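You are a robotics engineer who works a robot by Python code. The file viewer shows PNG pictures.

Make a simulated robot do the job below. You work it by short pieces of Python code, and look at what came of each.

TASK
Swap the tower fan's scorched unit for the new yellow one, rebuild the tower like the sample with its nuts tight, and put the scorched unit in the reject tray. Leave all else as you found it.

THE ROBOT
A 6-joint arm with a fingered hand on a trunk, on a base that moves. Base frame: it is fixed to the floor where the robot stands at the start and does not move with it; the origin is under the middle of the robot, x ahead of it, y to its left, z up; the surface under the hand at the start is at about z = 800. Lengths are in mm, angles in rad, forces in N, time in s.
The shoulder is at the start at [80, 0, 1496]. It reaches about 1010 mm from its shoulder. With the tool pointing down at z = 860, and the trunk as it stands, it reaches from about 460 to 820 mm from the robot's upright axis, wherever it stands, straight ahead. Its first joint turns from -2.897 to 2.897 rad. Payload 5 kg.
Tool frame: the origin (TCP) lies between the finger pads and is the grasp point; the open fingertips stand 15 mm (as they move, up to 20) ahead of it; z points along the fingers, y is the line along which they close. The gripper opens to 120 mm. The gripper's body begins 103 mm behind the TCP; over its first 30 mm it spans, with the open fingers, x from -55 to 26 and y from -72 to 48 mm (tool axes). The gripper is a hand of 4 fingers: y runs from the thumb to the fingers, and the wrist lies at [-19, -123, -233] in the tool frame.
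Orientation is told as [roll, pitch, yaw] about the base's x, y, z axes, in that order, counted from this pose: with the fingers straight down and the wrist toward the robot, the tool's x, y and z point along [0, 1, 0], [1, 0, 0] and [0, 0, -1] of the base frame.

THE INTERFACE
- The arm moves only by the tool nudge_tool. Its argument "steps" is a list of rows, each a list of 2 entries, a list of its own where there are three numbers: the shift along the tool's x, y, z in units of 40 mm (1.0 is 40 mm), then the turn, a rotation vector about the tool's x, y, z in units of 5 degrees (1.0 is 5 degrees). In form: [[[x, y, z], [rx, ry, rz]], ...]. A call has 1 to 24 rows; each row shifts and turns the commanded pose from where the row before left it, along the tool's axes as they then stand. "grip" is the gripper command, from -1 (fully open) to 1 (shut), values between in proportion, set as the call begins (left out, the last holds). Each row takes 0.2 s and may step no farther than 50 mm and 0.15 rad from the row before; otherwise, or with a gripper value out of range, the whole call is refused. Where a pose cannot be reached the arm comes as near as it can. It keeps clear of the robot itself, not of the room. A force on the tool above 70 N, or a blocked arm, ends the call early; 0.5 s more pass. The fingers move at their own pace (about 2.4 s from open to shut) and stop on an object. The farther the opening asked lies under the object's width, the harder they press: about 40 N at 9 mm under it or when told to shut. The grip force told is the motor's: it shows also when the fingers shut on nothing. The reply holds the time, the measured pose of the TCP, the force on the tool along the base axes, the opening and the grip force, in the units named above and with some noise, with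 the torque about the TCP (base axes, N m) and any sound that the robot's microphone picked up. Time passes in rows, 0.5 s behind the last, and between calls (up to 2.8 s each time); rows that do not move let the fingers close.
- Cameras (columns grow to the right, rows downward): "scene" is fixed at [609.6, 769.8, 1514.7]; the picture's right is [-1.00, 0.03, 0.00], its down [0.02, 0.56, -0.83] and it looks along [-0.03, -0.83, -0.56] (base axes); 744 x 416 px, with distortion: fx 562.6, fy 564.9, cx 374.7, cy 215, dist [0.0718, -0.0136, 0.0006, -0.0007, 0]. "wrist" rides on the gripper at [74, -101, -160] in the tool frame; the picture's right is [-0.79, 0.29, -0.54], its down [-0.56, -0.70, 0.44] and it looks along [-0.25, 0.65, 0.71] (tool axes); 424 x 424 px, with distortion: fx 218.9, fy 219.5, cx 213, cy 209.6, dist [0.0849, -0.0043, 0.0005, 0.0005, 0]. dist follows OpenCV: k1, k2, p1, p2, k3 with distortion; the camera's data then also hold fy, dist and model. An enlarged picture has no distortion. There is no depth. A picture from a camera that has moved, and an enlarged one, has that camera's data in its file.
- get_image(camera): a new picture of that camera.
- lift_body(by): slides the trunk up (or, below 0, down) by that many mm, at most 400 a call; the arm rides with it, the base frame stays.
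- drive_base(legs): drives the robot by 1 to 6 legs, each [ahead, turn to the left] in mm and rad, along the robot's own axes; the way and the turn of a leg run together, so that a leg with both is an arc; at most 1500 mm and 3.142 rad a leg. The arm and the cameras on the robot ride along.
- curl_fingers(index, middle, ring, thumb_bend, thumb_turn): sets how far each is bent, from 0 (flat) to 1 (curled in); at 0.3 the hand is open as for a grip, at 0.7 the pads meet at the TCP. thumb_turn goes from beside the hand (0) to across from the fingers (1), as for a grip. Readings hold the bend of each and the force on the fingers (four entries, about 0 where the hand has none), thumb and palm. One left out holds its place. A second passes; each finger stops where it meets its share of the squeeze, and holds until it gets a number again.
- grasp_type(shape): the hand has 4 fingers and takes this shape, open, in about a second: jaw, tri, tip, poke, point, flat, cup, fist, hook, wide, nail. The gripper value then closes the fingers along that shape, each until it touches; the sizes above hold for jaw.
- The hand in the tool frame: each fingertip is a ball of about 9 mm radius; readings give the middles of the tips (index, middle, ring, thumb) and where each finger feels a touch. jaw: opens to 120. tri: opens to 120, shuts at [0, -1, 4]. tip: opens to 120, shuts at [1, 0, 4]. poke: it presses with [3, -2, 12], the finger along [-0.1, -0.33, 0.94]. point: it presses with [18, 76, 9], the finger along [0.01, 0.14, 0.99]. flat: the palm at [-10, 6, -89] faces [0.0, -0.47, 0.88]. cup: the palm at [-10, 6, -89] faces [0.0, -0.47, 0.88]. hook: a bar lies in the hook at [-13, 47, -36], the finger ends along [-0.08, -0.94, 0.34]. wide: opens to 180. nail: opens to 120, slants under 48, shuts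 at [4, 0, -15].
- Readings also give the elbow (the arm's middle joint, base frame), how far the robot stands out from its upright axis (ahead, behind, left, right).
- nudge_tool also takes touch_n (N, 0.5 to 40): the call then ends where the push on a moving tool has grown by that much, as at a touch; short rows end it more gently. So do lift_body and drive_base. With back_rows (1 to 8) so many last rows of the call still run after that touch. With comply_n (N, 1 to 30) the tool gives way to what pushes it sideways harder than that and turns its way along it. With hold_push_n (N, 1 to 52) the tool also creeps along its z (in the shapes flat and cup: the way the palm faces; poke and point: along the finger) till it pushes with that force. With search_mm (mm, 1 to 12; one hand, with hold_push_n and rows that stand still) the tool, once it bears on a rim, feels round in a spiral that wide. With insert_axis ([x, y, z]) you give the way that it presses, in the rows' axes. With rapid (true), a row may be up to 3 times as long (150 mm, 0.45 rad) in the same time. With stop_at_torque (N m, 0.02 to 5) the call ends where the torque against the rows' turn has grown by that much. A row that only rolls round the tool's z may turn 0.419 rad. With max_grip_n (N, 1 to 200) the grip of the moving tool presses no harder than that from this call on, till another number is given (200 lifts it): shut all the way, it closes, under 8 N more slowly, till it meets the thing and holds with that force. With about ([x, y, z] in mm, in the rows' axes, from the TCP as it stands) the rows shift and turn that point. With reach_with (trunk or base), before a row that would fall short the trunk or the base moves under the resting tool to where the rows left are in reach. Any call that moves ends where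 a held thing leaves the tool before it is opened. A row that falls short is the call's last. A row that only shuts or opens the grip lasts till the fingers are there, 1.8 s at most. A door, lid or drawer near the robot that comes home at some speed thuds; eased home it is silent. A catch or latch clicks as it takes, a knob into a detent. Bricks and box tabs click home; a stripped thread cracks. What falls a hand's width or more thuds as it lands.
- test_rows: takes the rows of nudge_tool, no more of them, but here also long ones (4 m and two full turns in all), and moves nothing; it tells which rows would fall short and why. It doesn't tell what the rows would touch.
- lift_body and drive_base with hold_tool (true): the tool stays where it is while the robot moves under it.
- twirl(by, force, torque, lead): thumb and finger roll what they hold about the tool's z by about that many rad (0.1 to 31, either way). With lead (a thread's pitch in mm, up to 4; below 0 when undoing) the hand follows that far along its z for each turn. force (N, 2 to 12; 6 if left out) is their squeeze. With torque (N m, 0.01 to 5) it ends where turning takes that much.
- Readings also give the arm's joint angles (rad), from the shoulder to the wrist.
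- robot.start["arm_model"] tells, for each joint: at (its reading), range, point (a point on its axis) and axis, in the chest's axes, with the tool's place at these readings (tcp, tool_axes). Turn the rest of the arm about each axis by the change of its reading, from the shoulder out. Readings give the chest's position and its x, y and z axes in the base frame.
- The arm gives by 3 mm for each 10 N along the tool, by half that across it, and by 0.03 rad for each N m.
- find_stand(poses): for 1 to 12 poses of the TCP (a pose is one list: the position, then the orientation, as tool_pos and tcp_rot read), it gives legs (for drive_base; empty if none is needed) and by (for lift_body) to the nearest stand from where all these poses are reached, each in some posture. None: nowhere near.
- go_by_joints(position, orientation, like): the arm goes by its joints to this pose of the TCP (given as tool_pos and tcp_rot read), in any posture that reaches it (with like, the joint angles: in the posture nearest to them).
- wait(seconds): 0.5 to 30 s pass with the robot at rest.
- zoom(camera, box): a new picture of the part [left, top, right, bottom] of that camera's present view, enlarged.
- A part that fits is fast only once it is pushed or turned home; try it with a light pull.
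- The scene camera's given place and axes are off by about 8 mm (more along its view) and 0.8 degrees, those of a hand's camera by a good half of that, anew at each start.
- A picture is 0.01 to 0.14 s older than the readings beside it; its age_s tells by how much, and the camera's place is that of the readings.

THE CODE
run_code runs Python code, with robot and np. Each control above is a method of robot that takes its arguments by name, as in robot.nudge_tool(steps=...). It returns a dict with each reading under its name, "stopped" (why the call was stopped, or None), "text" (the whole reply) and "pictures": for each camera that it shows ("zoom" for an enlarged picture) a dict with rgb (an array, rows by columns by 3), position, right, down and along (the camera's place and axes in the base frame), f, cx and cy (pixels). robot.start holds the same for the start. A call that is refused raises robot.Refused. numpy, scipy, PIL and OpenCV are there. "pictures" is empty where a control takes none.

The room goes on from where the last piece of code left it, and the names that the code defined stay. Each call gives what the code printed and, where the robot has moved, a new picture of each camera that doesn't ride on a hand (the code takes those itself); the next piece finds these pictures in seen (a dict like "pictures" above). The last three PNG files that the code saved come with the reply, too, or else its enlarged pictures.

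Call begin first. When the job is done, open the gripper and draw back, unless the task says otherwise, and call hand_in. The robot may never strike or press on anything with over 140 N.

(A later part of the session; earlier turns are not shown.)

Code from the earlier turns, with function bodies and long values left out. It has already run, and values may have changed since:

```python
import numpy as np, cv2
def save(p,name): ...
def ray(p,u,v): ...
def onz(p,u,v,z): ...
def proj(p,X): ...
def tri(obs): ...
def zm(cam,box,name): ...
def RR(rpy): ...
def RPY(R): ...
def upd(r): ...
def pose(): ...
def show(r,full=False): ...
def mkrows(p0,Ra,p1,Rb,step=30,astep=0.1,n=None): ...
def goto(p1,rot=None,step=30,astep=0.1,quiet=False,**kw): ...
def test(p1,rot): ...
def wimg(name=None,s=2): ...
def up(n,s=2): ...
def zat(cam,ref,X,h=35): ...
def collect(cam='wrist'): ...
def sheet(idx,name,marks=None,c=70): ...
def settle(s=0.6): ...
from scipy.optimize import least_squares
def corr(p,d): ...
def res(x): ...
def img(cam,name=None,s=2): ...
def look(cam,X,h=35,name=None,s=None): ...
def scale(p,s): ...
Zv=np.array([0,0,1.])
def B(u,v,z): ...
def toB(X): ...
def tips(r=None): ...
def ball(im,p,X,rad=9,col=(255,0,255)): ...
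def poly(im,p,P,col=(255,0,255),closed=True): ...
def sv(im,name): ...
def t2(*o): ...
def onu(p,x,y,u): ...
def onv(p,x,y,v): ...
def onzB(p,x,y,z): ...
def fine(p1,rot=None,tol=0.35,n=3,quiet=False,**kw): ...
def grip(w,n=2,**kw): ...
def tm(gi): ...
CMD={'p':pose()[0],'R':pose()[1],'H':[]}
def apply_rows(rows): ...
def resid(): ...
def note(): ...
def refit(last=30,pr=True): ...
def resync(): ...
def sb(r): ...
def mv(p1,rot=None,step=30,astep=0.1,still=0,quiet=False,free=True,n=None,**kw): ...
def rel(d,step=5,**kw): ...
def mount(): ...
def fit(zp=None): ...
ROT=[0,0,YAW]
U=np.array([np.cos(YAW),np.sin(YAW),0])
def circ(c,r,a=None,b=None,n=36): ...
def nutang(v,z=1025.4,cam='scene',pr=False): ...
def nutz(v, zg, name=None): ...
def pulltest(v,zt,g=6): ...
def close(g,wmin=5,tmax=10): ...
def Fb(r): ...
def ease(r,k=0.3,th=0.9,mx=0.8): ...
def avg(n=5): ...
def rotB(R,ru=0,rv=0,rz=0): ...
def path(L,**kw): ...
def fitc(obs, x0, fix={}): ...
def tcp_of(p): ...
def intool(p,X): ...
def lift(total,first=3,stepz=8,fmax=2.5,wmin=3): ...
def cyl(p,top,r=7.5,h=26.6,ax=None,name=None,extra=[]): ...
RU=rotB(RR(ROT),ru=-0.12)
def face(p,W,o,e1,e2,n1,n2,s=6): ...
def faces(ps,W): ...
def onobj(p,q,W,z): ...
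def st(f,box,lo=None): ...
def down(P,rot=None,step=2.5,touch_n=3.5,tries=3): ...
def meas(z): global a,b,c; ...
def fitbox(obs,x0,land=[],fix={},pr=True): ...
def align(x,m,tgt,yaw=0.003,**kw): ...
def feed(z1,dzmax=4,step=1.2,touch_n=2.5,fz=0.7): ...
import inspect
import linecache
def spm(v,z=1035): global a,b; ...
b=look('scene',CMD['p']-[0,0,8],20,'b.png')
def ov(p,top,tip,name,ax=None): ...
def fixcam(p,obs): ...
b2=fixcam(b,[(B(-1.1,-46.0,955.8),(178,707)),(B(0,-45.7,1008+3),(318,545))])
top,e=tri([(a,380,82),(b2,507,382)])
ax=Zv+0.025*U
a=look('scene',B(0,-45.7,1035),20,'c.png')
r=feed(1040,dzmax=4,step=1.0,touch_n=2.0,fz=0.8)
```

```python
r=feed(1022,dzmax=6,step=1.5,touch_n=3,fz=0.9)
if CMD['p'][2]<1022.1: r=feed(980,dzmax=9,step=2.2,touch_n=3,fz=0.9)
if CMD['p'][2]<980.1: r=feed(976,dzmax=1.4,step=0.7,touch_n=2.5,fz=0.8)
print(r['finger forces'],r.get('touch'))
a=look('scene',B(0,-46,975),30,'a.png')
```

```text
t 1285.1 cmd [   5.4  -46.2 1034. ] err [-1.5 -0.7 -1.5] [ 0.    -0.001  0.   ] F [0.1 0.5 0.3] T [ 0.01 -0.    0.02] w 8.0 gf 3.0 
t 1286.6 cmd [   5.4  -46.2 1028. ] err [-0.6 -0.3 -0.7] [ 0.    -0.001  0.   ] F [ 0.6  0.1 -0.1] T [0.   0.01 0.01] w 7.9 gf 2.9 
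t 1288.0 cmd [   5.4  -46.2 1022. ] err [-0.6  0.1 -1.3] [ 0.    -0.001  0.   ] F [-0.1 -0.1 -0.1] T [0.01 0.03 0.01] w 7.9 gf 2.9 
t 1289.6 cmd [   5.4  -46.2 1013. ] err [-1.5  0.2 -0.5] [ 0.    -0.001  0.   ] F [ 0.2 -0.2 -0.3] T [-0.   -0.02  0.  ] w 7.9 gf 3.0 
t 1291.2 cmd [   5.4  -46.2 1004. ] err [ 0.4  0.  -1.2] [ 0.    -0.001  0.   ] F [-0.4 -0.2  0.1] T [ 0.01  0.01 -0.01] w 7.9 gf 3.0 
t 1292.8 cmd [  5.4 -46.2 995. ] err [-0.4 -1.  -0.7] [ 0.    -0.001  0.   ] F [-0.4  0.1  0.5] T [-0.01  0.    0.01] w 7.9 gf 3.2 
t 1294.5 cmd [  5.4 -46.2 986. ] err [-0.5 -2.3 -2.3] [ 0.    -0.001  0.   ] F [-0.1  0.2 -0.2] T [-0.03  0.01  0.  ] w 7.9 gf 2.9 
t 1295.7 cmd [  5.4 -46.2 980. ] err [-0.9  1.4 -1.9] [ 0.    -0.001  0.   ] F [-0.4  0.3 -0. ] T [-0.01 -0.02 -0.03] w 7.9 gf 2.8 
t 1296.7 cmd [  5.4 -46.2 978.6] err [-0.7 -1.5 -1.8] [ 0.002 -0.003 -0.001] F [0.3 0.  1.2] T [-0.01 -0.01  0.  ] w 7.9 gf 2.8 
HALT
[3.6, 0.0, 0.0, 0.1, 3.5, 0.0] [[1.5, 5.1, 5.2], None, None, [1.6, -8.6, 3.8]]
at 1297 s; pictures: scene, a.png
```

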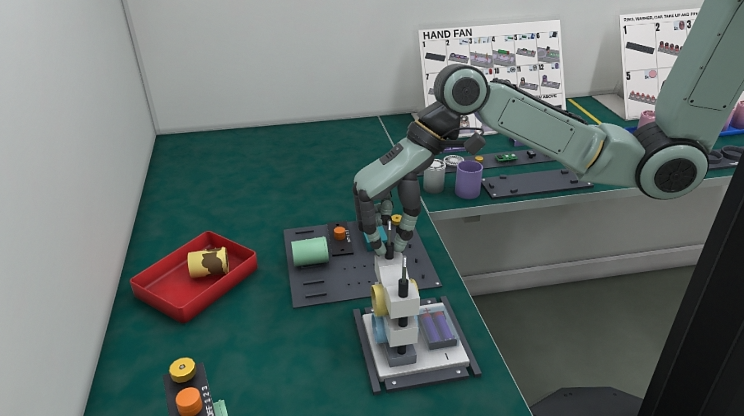

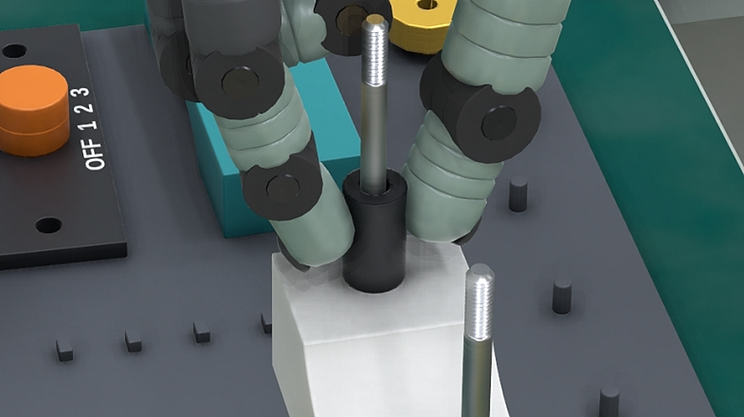

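```python
grip(32,n=3)
r=rel([0,0,30],step=4,still=1,touch_n=3.5)
assert not r['stopped']
r=mv(B(5,-46,1085),step=10,still=1,touch_n=4)
assert not r['stopped']
c=look('scene',B(0,0,975),45,'c.png')
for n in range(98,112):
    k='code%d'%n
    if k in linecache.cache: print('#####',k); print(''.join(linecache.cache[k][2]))
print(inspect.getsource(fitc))
```

```text
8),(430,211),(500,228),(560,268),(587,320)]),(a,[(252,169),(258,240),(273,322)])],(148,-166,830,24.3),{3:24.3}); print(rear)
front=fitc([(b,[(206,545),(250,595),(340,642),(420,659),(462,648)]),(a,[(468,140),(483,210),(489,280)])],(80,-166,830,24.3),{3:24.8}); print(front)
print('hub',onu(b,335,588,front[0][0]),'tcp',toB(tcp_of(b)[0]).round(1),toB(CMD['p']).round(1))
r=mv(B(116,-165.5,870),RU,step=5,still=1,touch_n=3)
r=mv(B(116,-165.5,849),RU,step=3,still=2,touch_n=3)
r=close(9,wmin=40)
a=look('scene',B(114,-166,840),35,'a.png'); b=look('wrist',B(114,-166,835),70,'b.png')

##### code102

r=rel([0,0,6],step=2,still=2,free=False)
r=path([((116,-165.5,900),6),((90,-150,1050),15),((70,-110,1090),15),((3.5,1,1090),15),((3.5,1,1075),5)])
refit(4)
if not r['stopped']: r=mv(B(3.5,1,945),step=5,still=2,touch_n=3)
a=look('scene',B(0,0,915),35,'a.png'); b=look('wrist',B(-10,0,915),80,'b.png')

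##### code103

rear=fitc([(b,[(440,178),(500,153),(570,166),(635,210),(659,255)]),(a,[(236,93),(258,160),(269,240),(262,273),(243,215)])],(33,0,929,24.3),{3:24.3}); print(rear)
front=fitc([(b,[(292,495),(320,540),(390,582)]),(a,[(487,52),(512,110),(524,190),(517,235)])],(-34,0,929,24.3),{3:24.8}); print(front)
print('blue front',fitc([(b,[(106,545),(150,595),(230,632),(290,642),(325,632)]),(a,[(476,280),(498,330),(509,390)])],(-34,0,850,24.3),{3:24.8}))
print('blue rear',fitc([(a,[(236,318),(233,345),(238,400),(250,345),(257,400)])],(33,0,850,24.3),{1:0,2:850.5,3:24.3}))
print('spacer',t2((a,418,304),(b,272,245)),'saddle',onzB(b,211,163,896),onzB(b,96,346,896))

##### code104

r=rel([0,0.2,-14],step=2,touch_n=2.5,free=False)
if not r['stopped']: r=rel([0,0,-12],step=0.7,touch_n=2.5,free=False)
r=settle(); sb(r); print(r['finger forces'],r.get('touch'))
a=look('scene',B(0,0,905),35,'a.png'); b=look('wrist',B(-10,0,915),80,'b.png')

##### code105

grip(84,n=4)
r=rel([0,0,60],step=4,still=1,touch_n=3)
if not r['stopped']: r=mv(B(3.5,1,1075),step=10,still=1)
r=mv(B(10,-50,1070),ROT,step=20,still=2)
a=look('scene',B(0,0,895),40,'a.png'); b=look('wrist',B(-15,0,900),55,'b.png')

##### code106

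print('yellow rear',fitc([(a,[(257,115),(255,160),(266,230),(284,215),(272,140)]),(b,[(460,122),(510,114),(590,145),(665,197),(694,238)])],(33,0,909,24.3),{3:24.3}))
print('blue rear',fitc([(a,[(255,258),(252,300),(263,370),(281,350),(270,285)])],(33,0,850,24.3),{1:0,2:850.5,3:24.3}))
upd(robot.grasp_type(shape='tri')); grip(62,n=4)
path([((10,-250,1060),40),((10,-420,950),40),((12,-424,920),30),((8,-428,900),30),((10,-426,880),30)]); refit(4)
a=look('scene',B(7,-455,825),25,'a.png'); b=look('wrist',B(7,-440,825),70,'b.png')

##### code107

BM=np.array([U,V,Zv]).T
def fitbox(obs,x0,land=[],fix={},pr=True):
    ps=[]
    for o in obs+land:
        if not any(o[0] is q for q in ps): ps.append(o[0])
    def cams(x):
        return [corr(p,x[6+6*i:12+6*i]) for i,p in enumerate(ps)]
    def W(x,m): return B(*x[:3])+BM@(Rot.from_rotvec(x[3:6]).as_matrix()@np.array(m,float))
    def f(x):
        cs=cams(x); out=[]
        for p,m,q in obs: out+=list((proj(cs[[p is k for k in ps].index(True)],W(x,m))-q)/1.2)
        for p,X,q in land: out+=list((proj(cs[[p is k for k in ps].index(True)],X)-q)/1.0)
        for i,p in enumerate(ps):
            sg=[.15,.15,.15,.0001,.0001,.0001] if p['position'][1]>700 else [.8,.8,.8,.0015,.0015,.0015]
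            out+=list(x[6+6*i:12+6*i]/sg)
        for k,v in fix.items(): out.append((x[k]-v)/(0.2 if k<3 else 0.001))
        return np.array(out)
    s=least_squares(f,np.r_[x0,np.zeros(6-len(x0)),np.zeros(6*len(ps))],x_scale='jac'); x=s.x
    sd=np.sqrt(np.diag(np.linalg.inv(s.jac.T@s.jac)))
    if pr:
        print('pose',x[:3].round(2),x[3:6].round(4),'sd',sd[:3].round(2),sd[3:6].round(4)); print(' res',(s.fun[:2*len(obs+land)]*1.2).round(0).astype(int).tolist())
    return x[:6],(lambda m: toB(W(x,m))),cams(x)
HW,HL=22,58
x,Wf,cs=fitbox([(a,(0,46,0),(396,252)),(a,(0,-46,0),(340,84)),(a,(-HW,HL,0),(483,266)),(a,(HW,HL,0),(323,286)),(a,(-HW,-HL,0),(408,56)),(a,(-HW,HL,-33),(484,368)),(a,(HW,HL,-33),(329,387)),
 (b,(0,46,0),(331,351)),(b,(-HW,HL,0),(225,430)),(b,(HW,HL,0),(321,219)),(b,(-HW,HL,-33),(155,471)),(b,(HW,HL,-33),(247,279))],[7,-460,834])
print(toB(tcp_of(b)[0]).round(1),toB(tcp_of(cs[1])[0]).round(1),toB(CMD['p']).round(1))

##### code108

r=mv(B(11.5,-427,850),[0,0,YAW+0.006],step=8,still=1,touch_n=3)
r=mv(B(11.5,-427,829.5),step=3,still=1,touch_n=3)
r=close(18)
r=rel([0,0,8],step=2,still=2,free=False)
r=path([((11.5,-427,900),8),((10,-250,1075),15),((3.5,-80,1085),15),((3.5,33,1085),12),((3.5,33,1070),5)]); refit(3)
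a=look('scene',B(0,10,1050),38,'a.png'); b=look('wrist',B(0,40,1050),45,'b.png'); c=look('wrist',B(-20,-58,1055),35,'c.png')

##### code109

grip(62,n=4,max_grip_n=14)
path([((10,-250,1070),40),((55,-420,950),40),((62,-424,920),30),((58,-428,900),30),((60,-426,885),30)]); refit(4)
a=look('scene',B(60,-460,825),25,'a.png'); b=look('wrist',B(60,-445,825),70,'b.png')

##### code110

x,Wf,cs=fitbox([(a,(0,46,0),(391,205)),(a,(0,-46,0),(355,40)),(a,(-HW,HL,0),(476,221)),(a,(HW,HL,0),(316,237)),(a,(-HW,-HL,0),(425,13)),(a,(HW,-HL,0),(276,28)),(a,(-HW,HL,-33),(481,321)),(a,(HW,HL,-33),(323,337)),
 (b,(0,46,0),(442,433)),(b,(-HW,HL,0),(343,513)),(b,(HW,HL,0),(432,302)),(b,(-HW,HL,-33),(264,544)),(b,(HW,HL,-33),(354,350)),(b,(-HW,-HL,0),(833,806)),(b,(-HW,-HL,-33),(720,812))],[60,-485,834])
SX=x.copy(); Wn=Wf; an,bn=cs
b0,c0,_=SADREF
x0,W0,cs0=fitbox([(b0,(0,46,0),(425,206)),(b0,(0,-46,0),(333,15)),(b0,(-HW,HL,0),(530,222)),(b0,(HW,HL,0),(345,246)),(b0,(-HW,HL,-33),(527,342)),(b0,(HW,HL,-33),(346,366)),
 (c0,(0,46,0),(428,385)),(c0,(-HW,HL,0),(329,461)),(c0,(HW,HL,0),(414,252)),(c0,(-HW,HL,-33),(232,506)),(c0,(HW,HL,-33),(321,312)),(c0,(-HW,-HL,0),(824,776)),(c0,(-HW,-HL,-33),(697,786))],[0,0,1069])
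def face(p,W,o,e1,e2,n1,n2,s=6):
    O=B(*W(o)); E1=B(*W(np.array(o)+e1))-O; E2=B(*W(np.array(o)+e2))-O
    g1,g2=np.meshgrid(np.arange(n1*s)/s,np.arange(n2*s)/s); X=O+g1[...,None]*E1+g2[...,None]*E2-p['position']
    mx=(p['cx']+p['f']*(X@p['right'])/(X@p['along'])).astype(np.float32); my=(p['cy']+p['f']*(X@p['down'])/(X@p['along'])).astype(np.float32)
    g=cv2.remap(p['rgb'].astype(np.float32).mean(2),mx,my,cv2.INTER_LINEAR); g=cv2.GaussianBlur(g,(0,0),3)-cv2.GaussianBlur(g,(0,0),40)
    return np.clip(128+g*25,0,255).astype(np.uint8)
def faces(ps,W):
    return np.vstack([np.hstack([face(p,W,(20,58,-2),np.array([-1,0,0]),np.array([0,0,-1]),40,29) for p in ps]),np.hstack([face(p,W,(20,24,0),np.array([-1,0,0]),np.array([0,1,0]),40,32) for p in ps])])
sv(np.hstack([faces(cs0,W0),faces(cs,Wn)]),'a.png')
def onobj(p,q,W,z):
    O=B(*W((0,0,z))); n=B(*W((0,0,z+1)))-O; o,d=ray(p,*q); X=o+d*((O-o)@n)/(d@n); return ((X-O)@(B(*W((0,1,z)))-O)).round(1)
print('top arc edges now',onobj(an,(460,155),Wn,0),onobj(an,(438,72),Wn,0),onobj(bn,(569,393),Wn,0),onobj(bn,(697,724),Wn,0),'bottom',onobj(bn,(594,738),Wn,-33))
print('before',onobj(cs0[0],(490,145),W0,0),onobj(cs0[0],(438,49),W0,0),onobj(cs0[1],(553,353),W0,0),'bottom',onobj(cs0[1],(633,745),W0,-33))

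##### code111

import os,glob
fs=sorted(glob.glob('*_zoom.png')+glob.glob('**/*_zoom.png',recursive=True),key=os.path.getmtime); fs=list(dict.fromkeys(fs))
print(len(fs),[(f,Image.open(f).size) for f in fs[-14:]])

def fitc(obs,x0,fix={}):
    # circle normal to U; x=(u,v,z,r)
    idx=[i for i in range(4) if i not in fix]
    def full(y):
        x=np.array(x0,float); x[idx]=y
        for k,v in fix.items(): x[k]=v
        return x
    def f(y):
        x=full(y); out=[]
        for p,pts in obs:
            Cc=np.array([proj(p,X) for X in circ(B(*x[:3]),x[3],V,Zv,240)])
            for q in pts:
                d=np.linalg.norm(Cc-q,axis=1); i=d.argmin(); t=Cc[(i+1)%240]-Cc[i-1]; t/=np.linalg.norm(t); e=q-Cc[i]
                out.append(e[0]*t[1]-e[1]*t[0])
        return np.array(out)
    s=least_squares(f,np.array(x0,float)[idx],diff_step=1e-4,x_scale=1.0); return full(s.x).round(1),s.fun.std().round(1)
at 1304 s; pictures: scene, c.png
```

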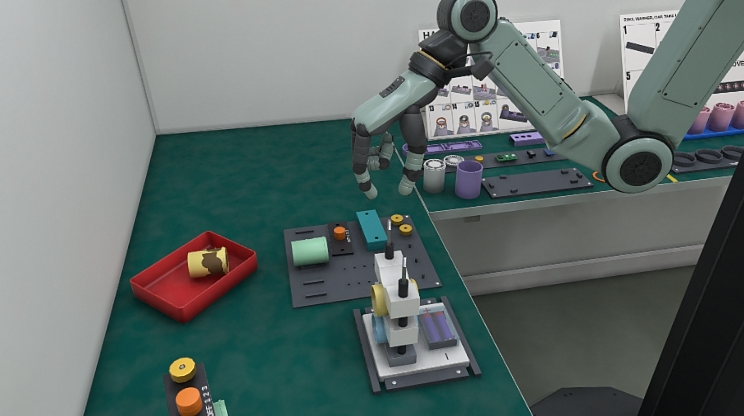

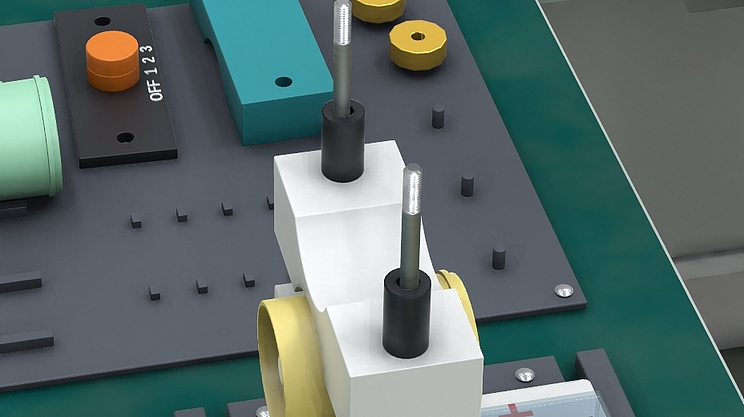

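```python
grip(86,n=4,max_grip_n=9)
r=path([((60,-170,1085),35),((114,-245,950),35),((118,-251,920),20),((115,-247,900),20),((117,-249,885),10)],rot=RU)
refit(4)
a=look('scene',B(114,-249,835),35,'a.png'); b=look('wrist',B(114,-249,830),70,'b.png')
```

```text
t 1306.0 cmd [   5.  -46. 1085.] err [-0.1 -1.6 -1.5] [ 0.001 -0.001 -0.001] F [ 0.   0.2 -0.1] T [ 0.01 -0.04 -0.01] w 84.7 gf 0.0 
t 1307.5 cmd [  60. -170. 1085.] err [-0.8 -2.6 -2.8] [0.002 0.003 0.001] F [-0.5  0.9  0.1] T [-0.01 -0.02  0.  ] w 84.8 gf 0.0 
t 1309.3 cmd [ 114. -245.  950.] err [ 1.7 -4.8 -1.6] [0.002 0.003 0.001] F [ 0.7 -0.1  0.3] T [ 0.03  0.01 -0.01] w 84.8 gf 0.0 
t 1310.3 cmd [ 118. -251.  920.] err [-0.4 -3.5 -2. ] [0.002 0.003 0.001] F [ 0.3 -0.1  0. ] T [0.01 0.03 0.03] w 84.8 gf 0.0 
t 1311.4 cmd [ 115. -247.  900.] err [-1.2 -1.5 -2.4] [0.002 0.003 0.001] F [0.5 0.6 0.7] T [ 0.02 -0.02 -0.01] w 84.8 gf 0.1 
t 1312.5 cmd [ 117. -249.  885.] err [-3.  -0.5 -2.9] [0.002 0.003 0.001] F [0.2 0.7 0.3] T [-0.02 -0.02  0.  ] w 84.8 gf 0.2 
refit 4 [-0.2725 -2.6766 -2.225   0.0031  0.0043  0.0015] rms [1.8227 1.3108 0.4762 0.     0.     0.    ]
at 1312 s; pictures: scene, a.png, b.png
```

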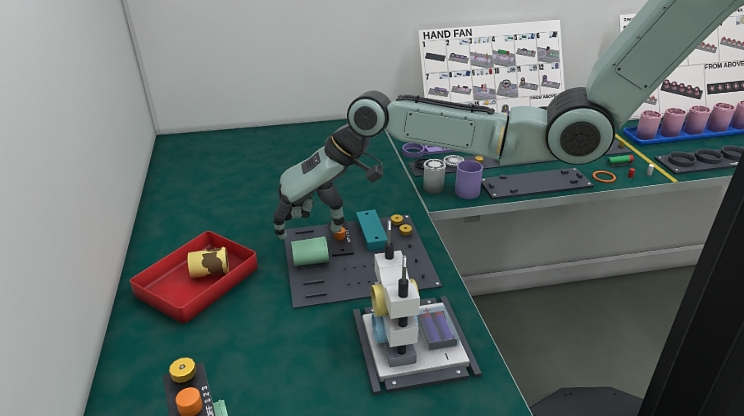

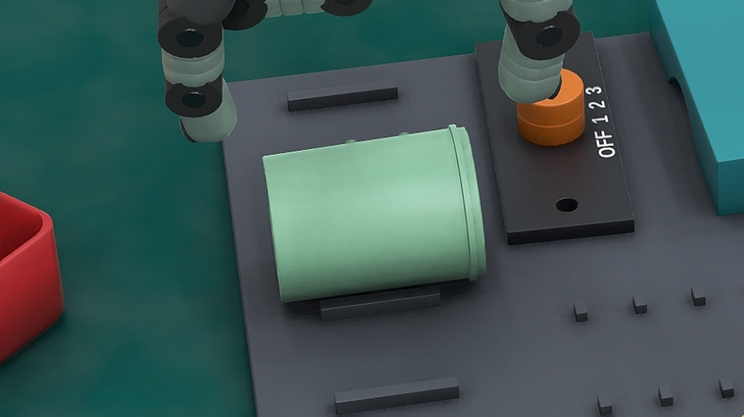

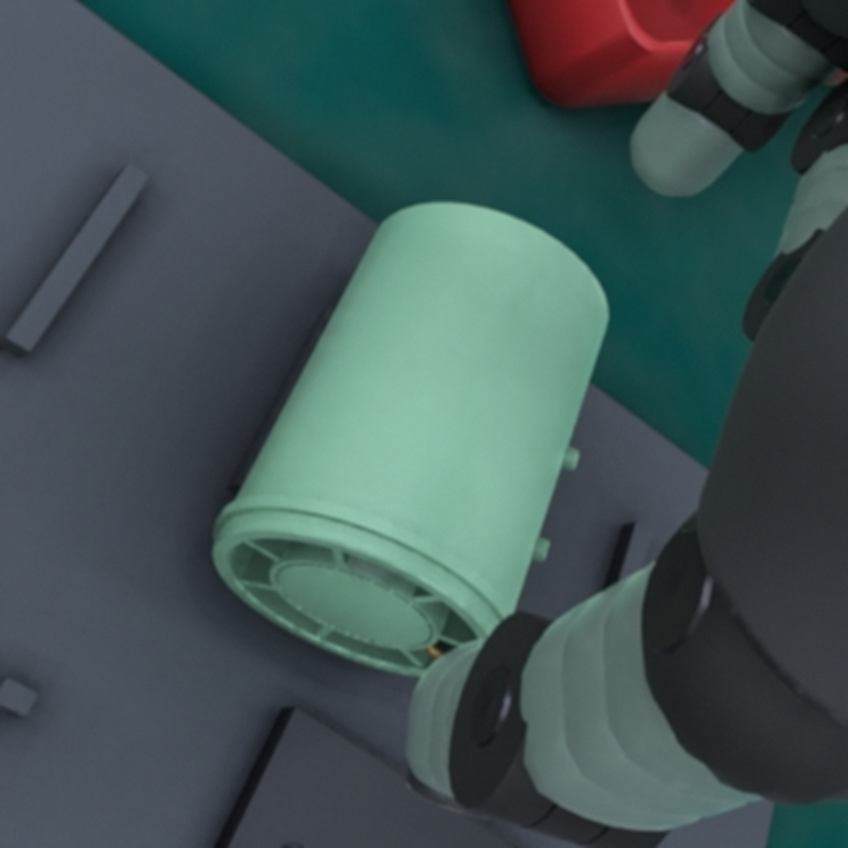

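```python
rear=fitc([(b,[(385,218),(440,202),(510,214),(580,262),(608,312)]),(a,[(263,158),(270,230),(282,302)])],(147,-250,830,24.3),{3:24.3}); print(rear)
front=fitc([(b,[(213,548),(250,605),(340,657),(410,674)]),(a,[(463,127),(478,190),(485,262)])],(80,-250,830,24.3),{3:24.8}); print(front)
print('tcp',toB(tcp_of(b)[0]).round(1),toB(CMD['p']).round(1))
```

```text
(array([ 147.4, -248.3,  832.5,   24.3]), np.float64(1.3))
(array([  79.5, -248.9,  832.9,   24.8]), np.float64(1.3))
tcp [ 113.5 -250.   883.2] [ 116.2 -251.5  882.8]
at 1312 s; pictures: none, as the robot has not moved
```

```python
r=mv(B(116.5,-249.5,868),RU,step=5,still=1,touch_n=3)
r=down((116.5,-249.5,838),RU,step=2.5,touch_n=3)
a=look('scene',B(114,-249,835),35,'a.png'); b=look('wrist',B(114,-249,830),80,'b.png')
print(r['fingertips'],r.get('touch'))
```

```text
t 1313.5 cmd [ 116.5 -249.5  868. ] err [-1.3  0.6 -1. ] [0.002 0.005 0.001] F [-0.6  0.1  0.2] T [0. 0. 0.] w 84.8 gf 0.1 
t 1316.3 cmd [ 116.5 -249.5  838. ] err [ 0.1  0.9 -1.1] [0.002 0.005 0.001] F [ 0.   0.8 -0.2] T [ 0.03 -0.01 -0.01] w 84.8 gf 0.2 
[[-0.3, 52.2, 5.8], [-11.1, -4.1, -56.3], [-32.4, -8.1, -66.4], [-0.4, -53.5, 3.6]] None
at 1316 s; pictures: scene, a.png, b.png
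```

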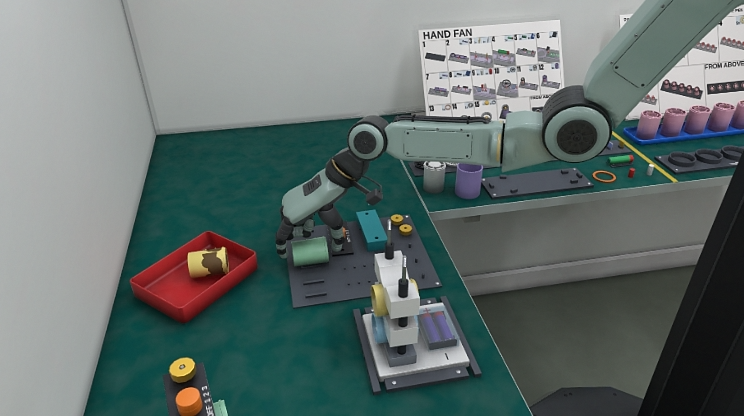

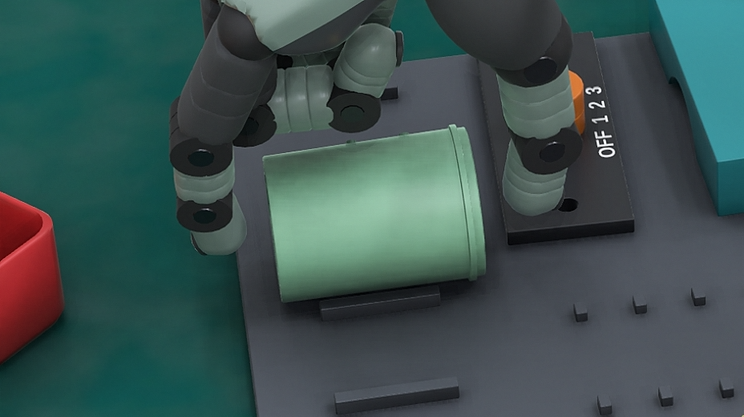

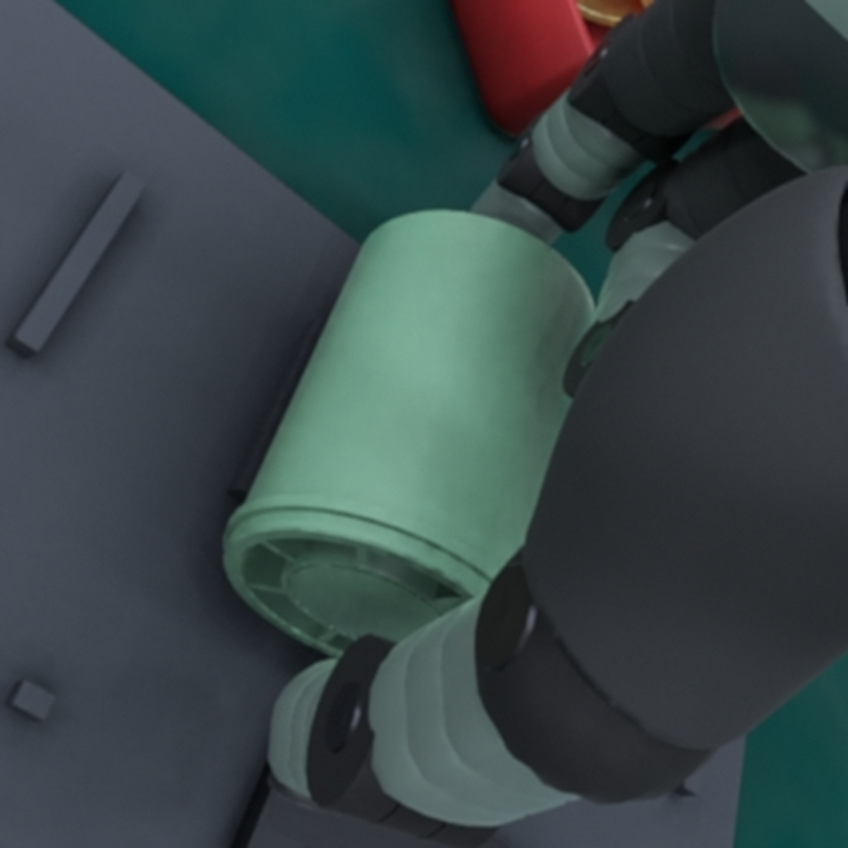

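```python
r=close(9,wmin=40)
assert 50<r['width']<75
r=rel([0,0,6],step=2,still=2,free=False)
r=mv(B(116.5,-249.5,875),step=5,still=1)
print(r['finger forces'],r.get('touch'))
a=look('scene',B(114,-249,865),35,'a.png'); b=look('wrist',B(114,-249,865),80,'b.png')
```

```text
t 1318.7 cmd [ 116.5 -249.5  838. ] err [ 0.2  0.8 -1. ] [0.002 0.003 0.001] F [ 0.   0.3 -0.1] T [-0.02  0.   -0.02] w 62.1 gf 8.9 
 ff [8.6, 0.0, 0.0, 0.0, 8.6, 0.1] tips [[-1.3, 39.8, 5.0], [-10.5, -3.8, -68.9], [-31.9, -5.7, -77.4], [0.0, -41.5, 3.2]] touch [[0.2, 32.6, 5.1], None, None, [0.0, -34.6, 3.7]]
t 1319.8 cmd [ 116.5 -249.5  844. ] err [-0.8  2.  -0.6] [0.002 0.003 0.001] F [-0.2 -0.4 -0.1] T [ 0.02 -0.    0.  ] w 62.1 gf 9.2 
t 1321.6 cmd [ 116.5 -249.5  875. ] err [1.  1.7 0.1] [0.002 0.003 0.001] F [-0.5  0.7 -0.4] T [-0.01  0.01 -0.01] w 62.1 gf 9.5 
[8.6, 0.1, 0.1, 0.0, 8.6, 0.0] [[-0.3, 33.4, 5.6], None, None, [0.3, -35.0, 4.0]]
at 1322 s; pictures: scene, a.png, b.png
```

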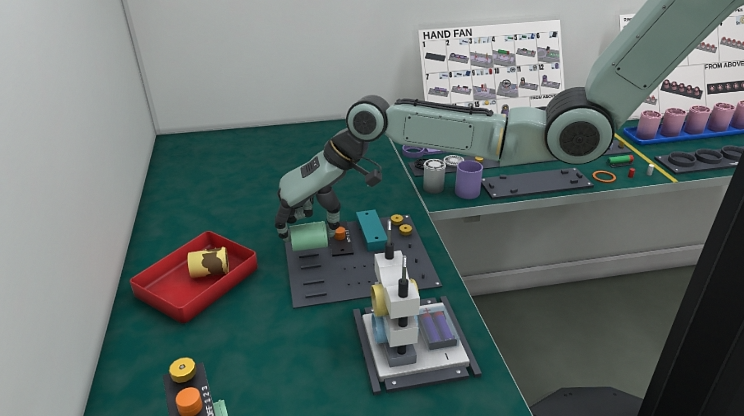

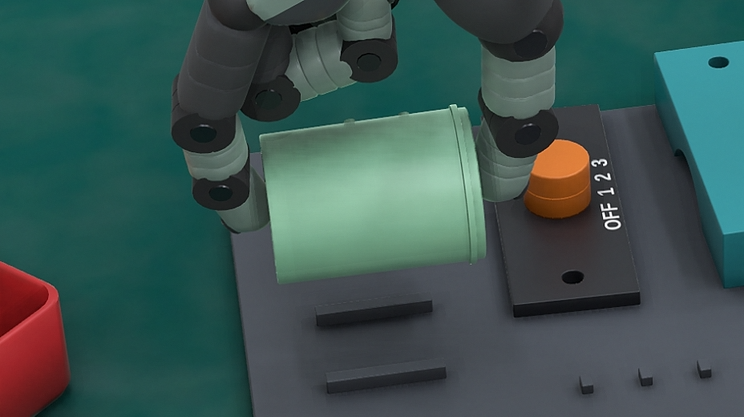

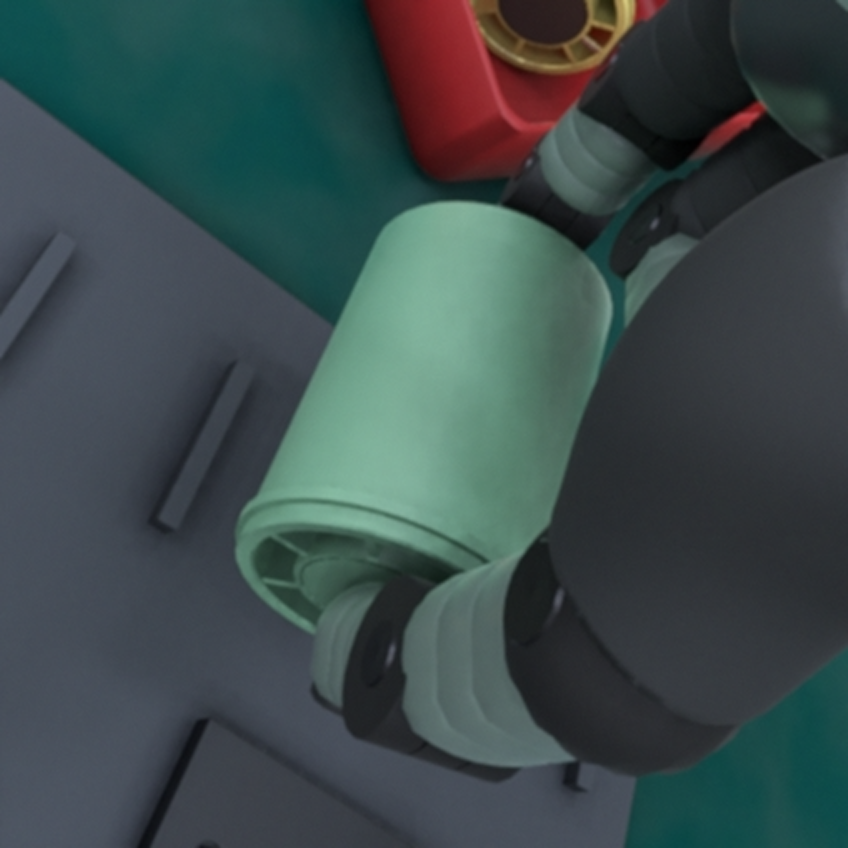

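```python
r=path([((116.5,-249.5,930),10),((95,-180,1060),15),((70,-110,1088),15),((2.5,0,1088),15),((3.5,1,1080),5),((2.5,0,1070),5)])
refit(4)
if not r['stopped']: r=mv(B(2.5,0,997),step=5,still=2,touch_n=3)
a=look('scene',B(0,0,975),35,'a.png'); b=look('wrist',B(-5,0,985),90,'b.png')
```

```text
t 1323.2 cmd [ 116.5 -249.5  930. ] err [ 0.1  2.1 -0.2] [0.    0.003 0.001] F [ 0.3  0.  -0.1] T [-0.01 -0.03  0.  ] w 62.1 gf 8.8 
t 1325.6 cmd [  95. -180. 1060.] err [-2.2  3.1 -1.5] [-0.002 -0.002 -0.009] F [ 0.1  0.5 -0.7] T [-0.01  0.02 -0.03] w 62.0 gf 9.2 
t 1327.4 cmd [  70. -110. 1088.] err [-1.   1.1 -1.3] [ 0.001 -0.002 -0.007] F [-0.  -0.6 -0.3] T [-0.01 -0.03 -0.01] w 62.0 gf 8.9 
t 1329.7 cmd [   2.5    0.  1088. ] err [-0.6  2.1 -2.9] [-0.     0.    -0.007] F [ 0.8 -0.1 -0.7] T [ 0.01 -0.   -0.02] w 62.0 gf 8.7 
t 1330.6 cmd [   3.5    1.  1080. ] err [ 0.7  1.4 -0.7] [ 0.002 -0.003 -0.007] F [0.  0.6 0.5] T [0.   0.01 0.  ] w 62.0 gf 8.8 
t 1331.5 cmd [   2.5    0.  1070. ] err [ 0.5  0.9 -0.6] [ 0.002 -0.001 -0.007] F [ 0.2  0.6 -0.8] T [-0.02  0.    0.  ] w 62.0 gf 9.6 
refit 4 [-0.3404  1.3194 -1.375   0.0014 -0.0014 -0.0076] rms [0.5579 0.3645 0.9202 0.0009 0.001  0.    ]
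t 1335.1 cmd [  2.5  -0.  997. ] err [ 0.5  0.3 -1. ] [ 0.001 -0.001  0.   ] F [-0.   0.3 -0.2] T [-0.02 -0.05 -0.01] w 62.0 gf 8.9
at 1335 s; pictures: scene, a.png, b.png
```

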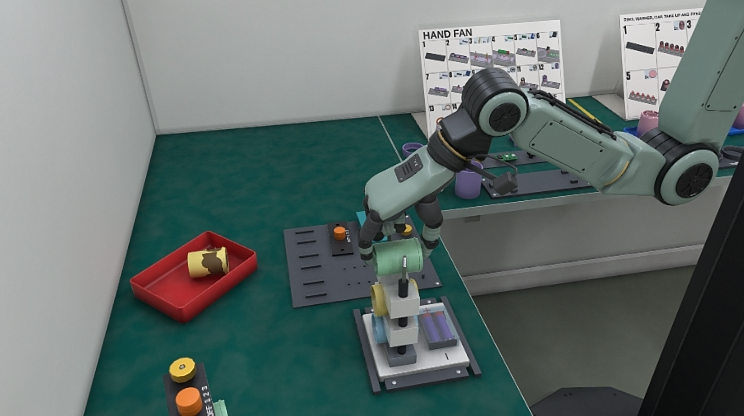

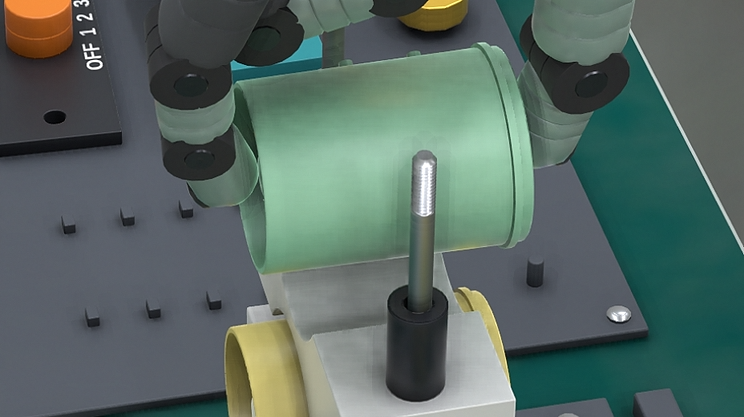

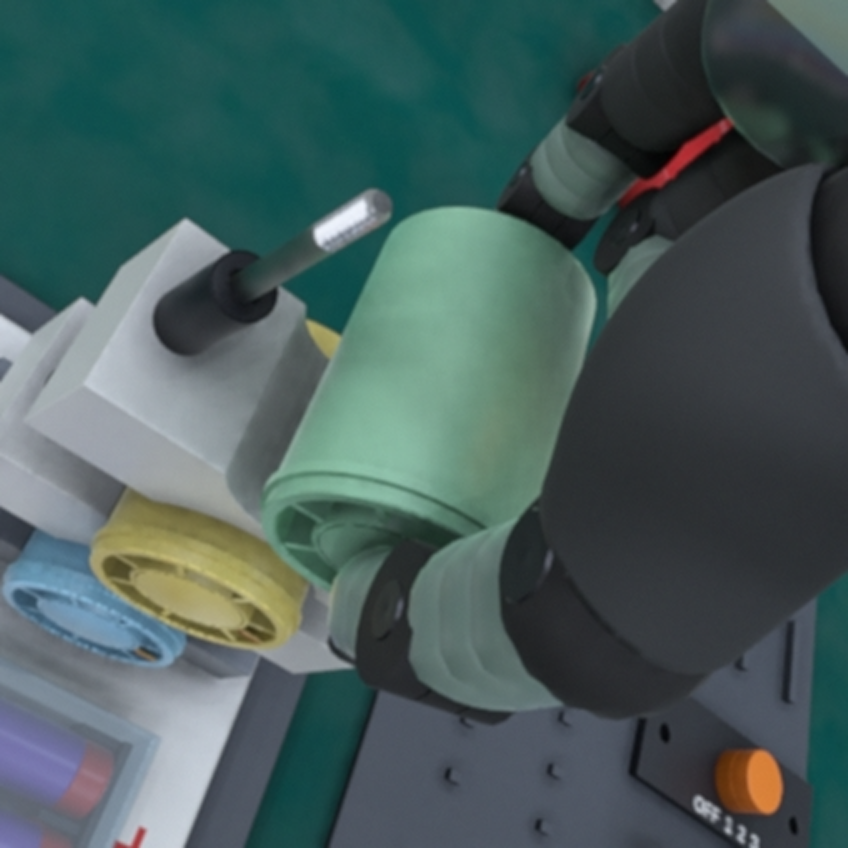

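```python
b2=fixcam(b,[(B(-0.4,46.8,1028),(379,205)),(B(21.3,57.5,955.8),(187,218)),(B(-22.6,57.3,955.8),(84,383))])
rear=fitc([(b2,[(398,226),(450,207),(510,214),(570,252),(596,300)]),(a,[(238,81),(255,130),(266,210),(261,272),(243,225)])],(33,0,990,24.3),{3:24.3}); print(rear)
front=fitc([(b2,[(262,515),(280,555),(320,587)]),(a,[(495,46),(522,110),(534,190),(526,237)])],(-34,0,990,24.3),{3:24.8}); print(front)
print('yellow front',fitc([(b2,[(91,560),(125,605),(200,640),(260,650),(295,630)]),(a,[(476,291),(500,340),(509,390)])],(-34,0,909,24.3),{3:24.8}))
print('yellow rear',fitc([(a,[(229,328),(225,370),(231,410),(243,355),(254,410)])],(33,0,909,24.3),{1:0,2:909.5,3:24.3}))
```

```text
camfix [-0.31 -1.51 -0.12] [-0.4 -1.2 -0.4  0.8  0.9  0.9 -0.2 -1.  -0.1]
(array([ 32.7,  -0.7, 990.9,  24.3]), np.float64(1.0))
(array([-35.4,  -0.7, 989.8,  24.8]), np.float64(1.4))
yellow front (array([-33.8,  -1.6, 908.4,  24.8]), np.float64(2.6))
yellow rear (array([ 34.2,   0. , 909.5,  24.3]), np.float64(0.8))
at 1335 s; pictures: none, as the robot has not moved
```

```python
r=rel([1.0,0.3,-16],step=2,touch_n=2.5,free=False)
if not r['stopped']: r=feed(972,dzmax=1.5,step=0.7,touch_n=2.5,fz=0.9)
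r=settle(); sb(r); print(r['finger forces'],r.get('touch'))
a=look('scene',B(0,0,965),35,'a.png'); b=look('wrist',B(-10,0,970),90,'b.png')
```

```text
t 1337.2 cmd [  3.5   0.3 981. ] err [-1.5  0.1 -1. ] [0.001 0.001 0.   ] F [0.8 0.8 0.3] T [-0.   -0.02 -0.01] w 62.0 gf 9.2 
t 1338.4 cmd [  3.5   0.3 979.5] err [-0.4 -0.4 -1.3] [0.001 0.001 0.   ] F [ 0.  -0.  -0.1] T [ 0.01 -0.01 -0.04] w 62.0 gf 9.0 
t 1339.6 cmd [  3.5   0.3 978. ] err [-0.4 -0.7 -0.4] [0.001 0.001 0.   ] F [-0.2 -0.4 -0. ] T [ 0.01  0.01 -0.01] w 62.0 gf 8.9 
t 1340.8 cmd [  3.5   0.3 976.5] err [-0.2 -0.3  1.1] [ 0.001 -0.001  0.   ] F [ 0.2 -0.2 -0.3] T [-0.03  0.01 -0.03] w 62.0 gf 9.1 
t 1342.0 cmd [  3.5   0.3 975. ] err [-0.8 -0.8 -1.2] [ 0.001 -0.001  0.   ] F [0.2 0.7 0.4] T [ 0.02 -0.03  0.01] w 62.0 gf 9.0 
t 1343.2 cmd [  3.5   0.3 973.5] err [-0.8 -0.5  0. ] [ 0.001 -0.001  0.   ] F [-0.5  1.   1.8] T [-0.01 -0.06  0.  ] w 62.0 gf 8.3 
HALT
t 1343.9 cmd [  3.5   0.3 973.5] err [-0.8 -0.5  0. ] [ 0.001 -0.001  0.   ] F [0.2 0.8 1.9] T [-0.01 -0.04  0.01] w 62.0 gf 9.1 
[8.9, 0.0, 0.0, 0.0, 8.7, 0.0] [[0.1, 32.8, 4.7], None, None, [-0.2, -35.1, 3.5]]
at 1345 s; pictures: scene, a.png, b.png
```

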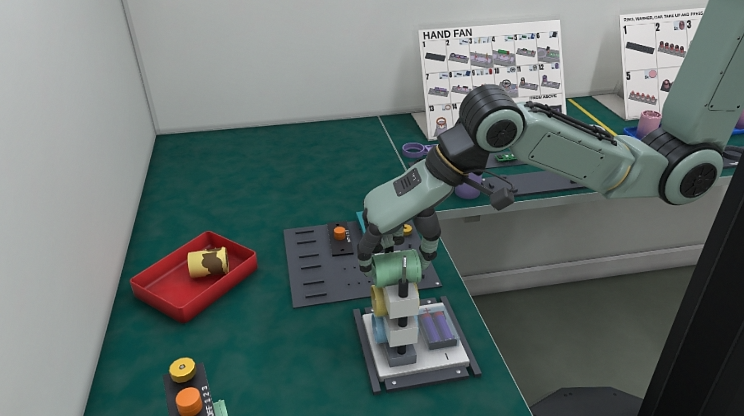

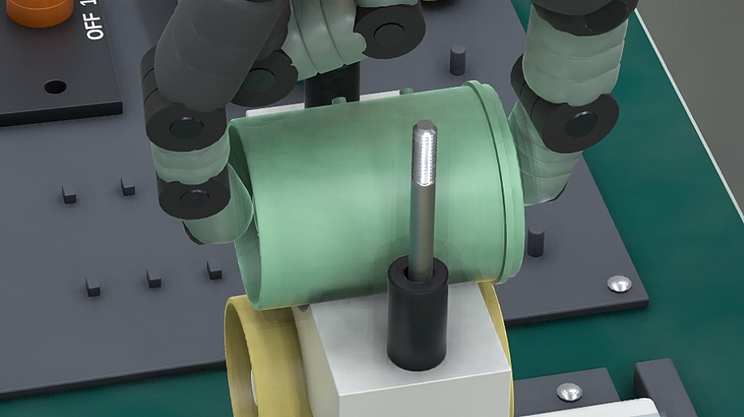

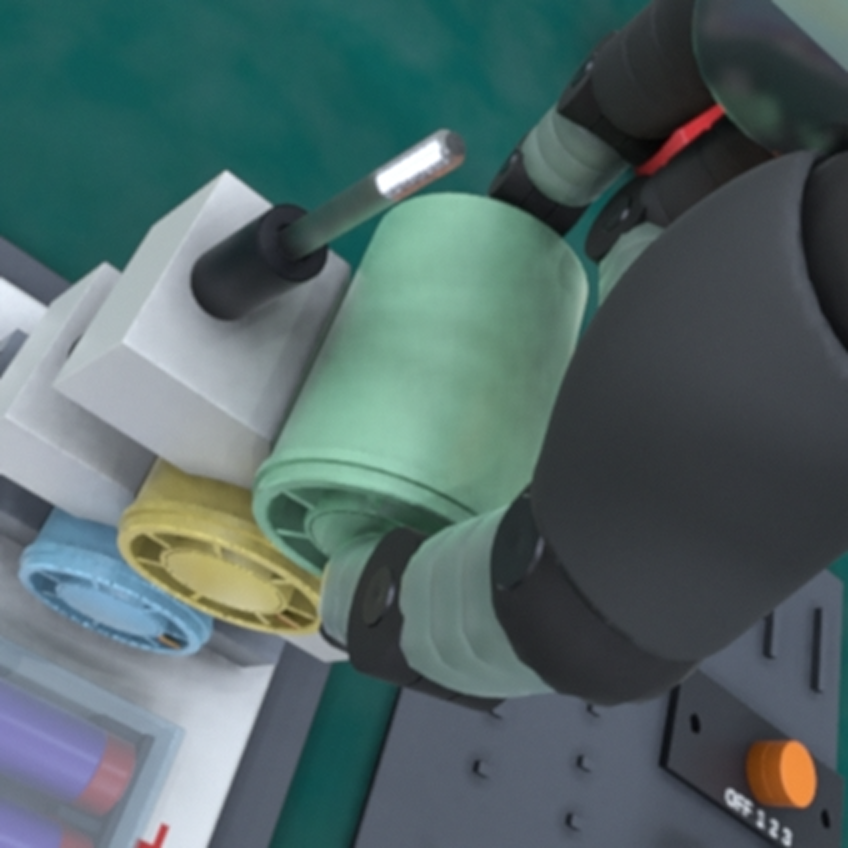

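```python
grip(84,n=4)
r=rel([0,0,45],step=4,still=1,touch_n=3.5)
assert not r['stopped']
r=mv(B(3.5,0.3,1085),step=10,still=1)
r=mv(B(10,-50,1085),ROT,step=20,still=2)
a=look('scene',B(0,0,945),50,'a.png'); b=look('wrist',B(-15,0,935),60,'b.png')
```

```text
t 1346.6 cmd [  3.5   0.3 973.5] err [-0.4 -0.1  0.3] [0.001 0.001 0.   ] F [-0.   0.2  0.7] T [ 0.    0.02 -0.03] w 85.0 gf 0.0 
t 1349.4 cmd [   3.5    0.3 1018.5] err [ 0.2  1.8 -1.8] [ 0.001 -0.001  0.   ] F [-1.3 -0.7  0.5] T [ 0.04  0.02 -0.01] w 85.0 gf 0.1 
t 1351.2 cmd [   3.5    0.3 1085. ] err [-0.8 -0.7 -1.7] [ 0.001 -0.001  0.   ] F [-0.1  0.   0.7] T [ 0.02 -0.   -0.03] w 85.0 gf 0.1 
t 1352.5 cmd [  10.  -50. 1085.] err [ 0.8  2.6 -0.9] [-0.004 -0.003  0.003] F [-0.1 -0.4  0.1] T [ 0.01  0.01 -0.01] w 85.0 gf 0.0
at 1353 s; pictures: scene, a.png, b.png
```

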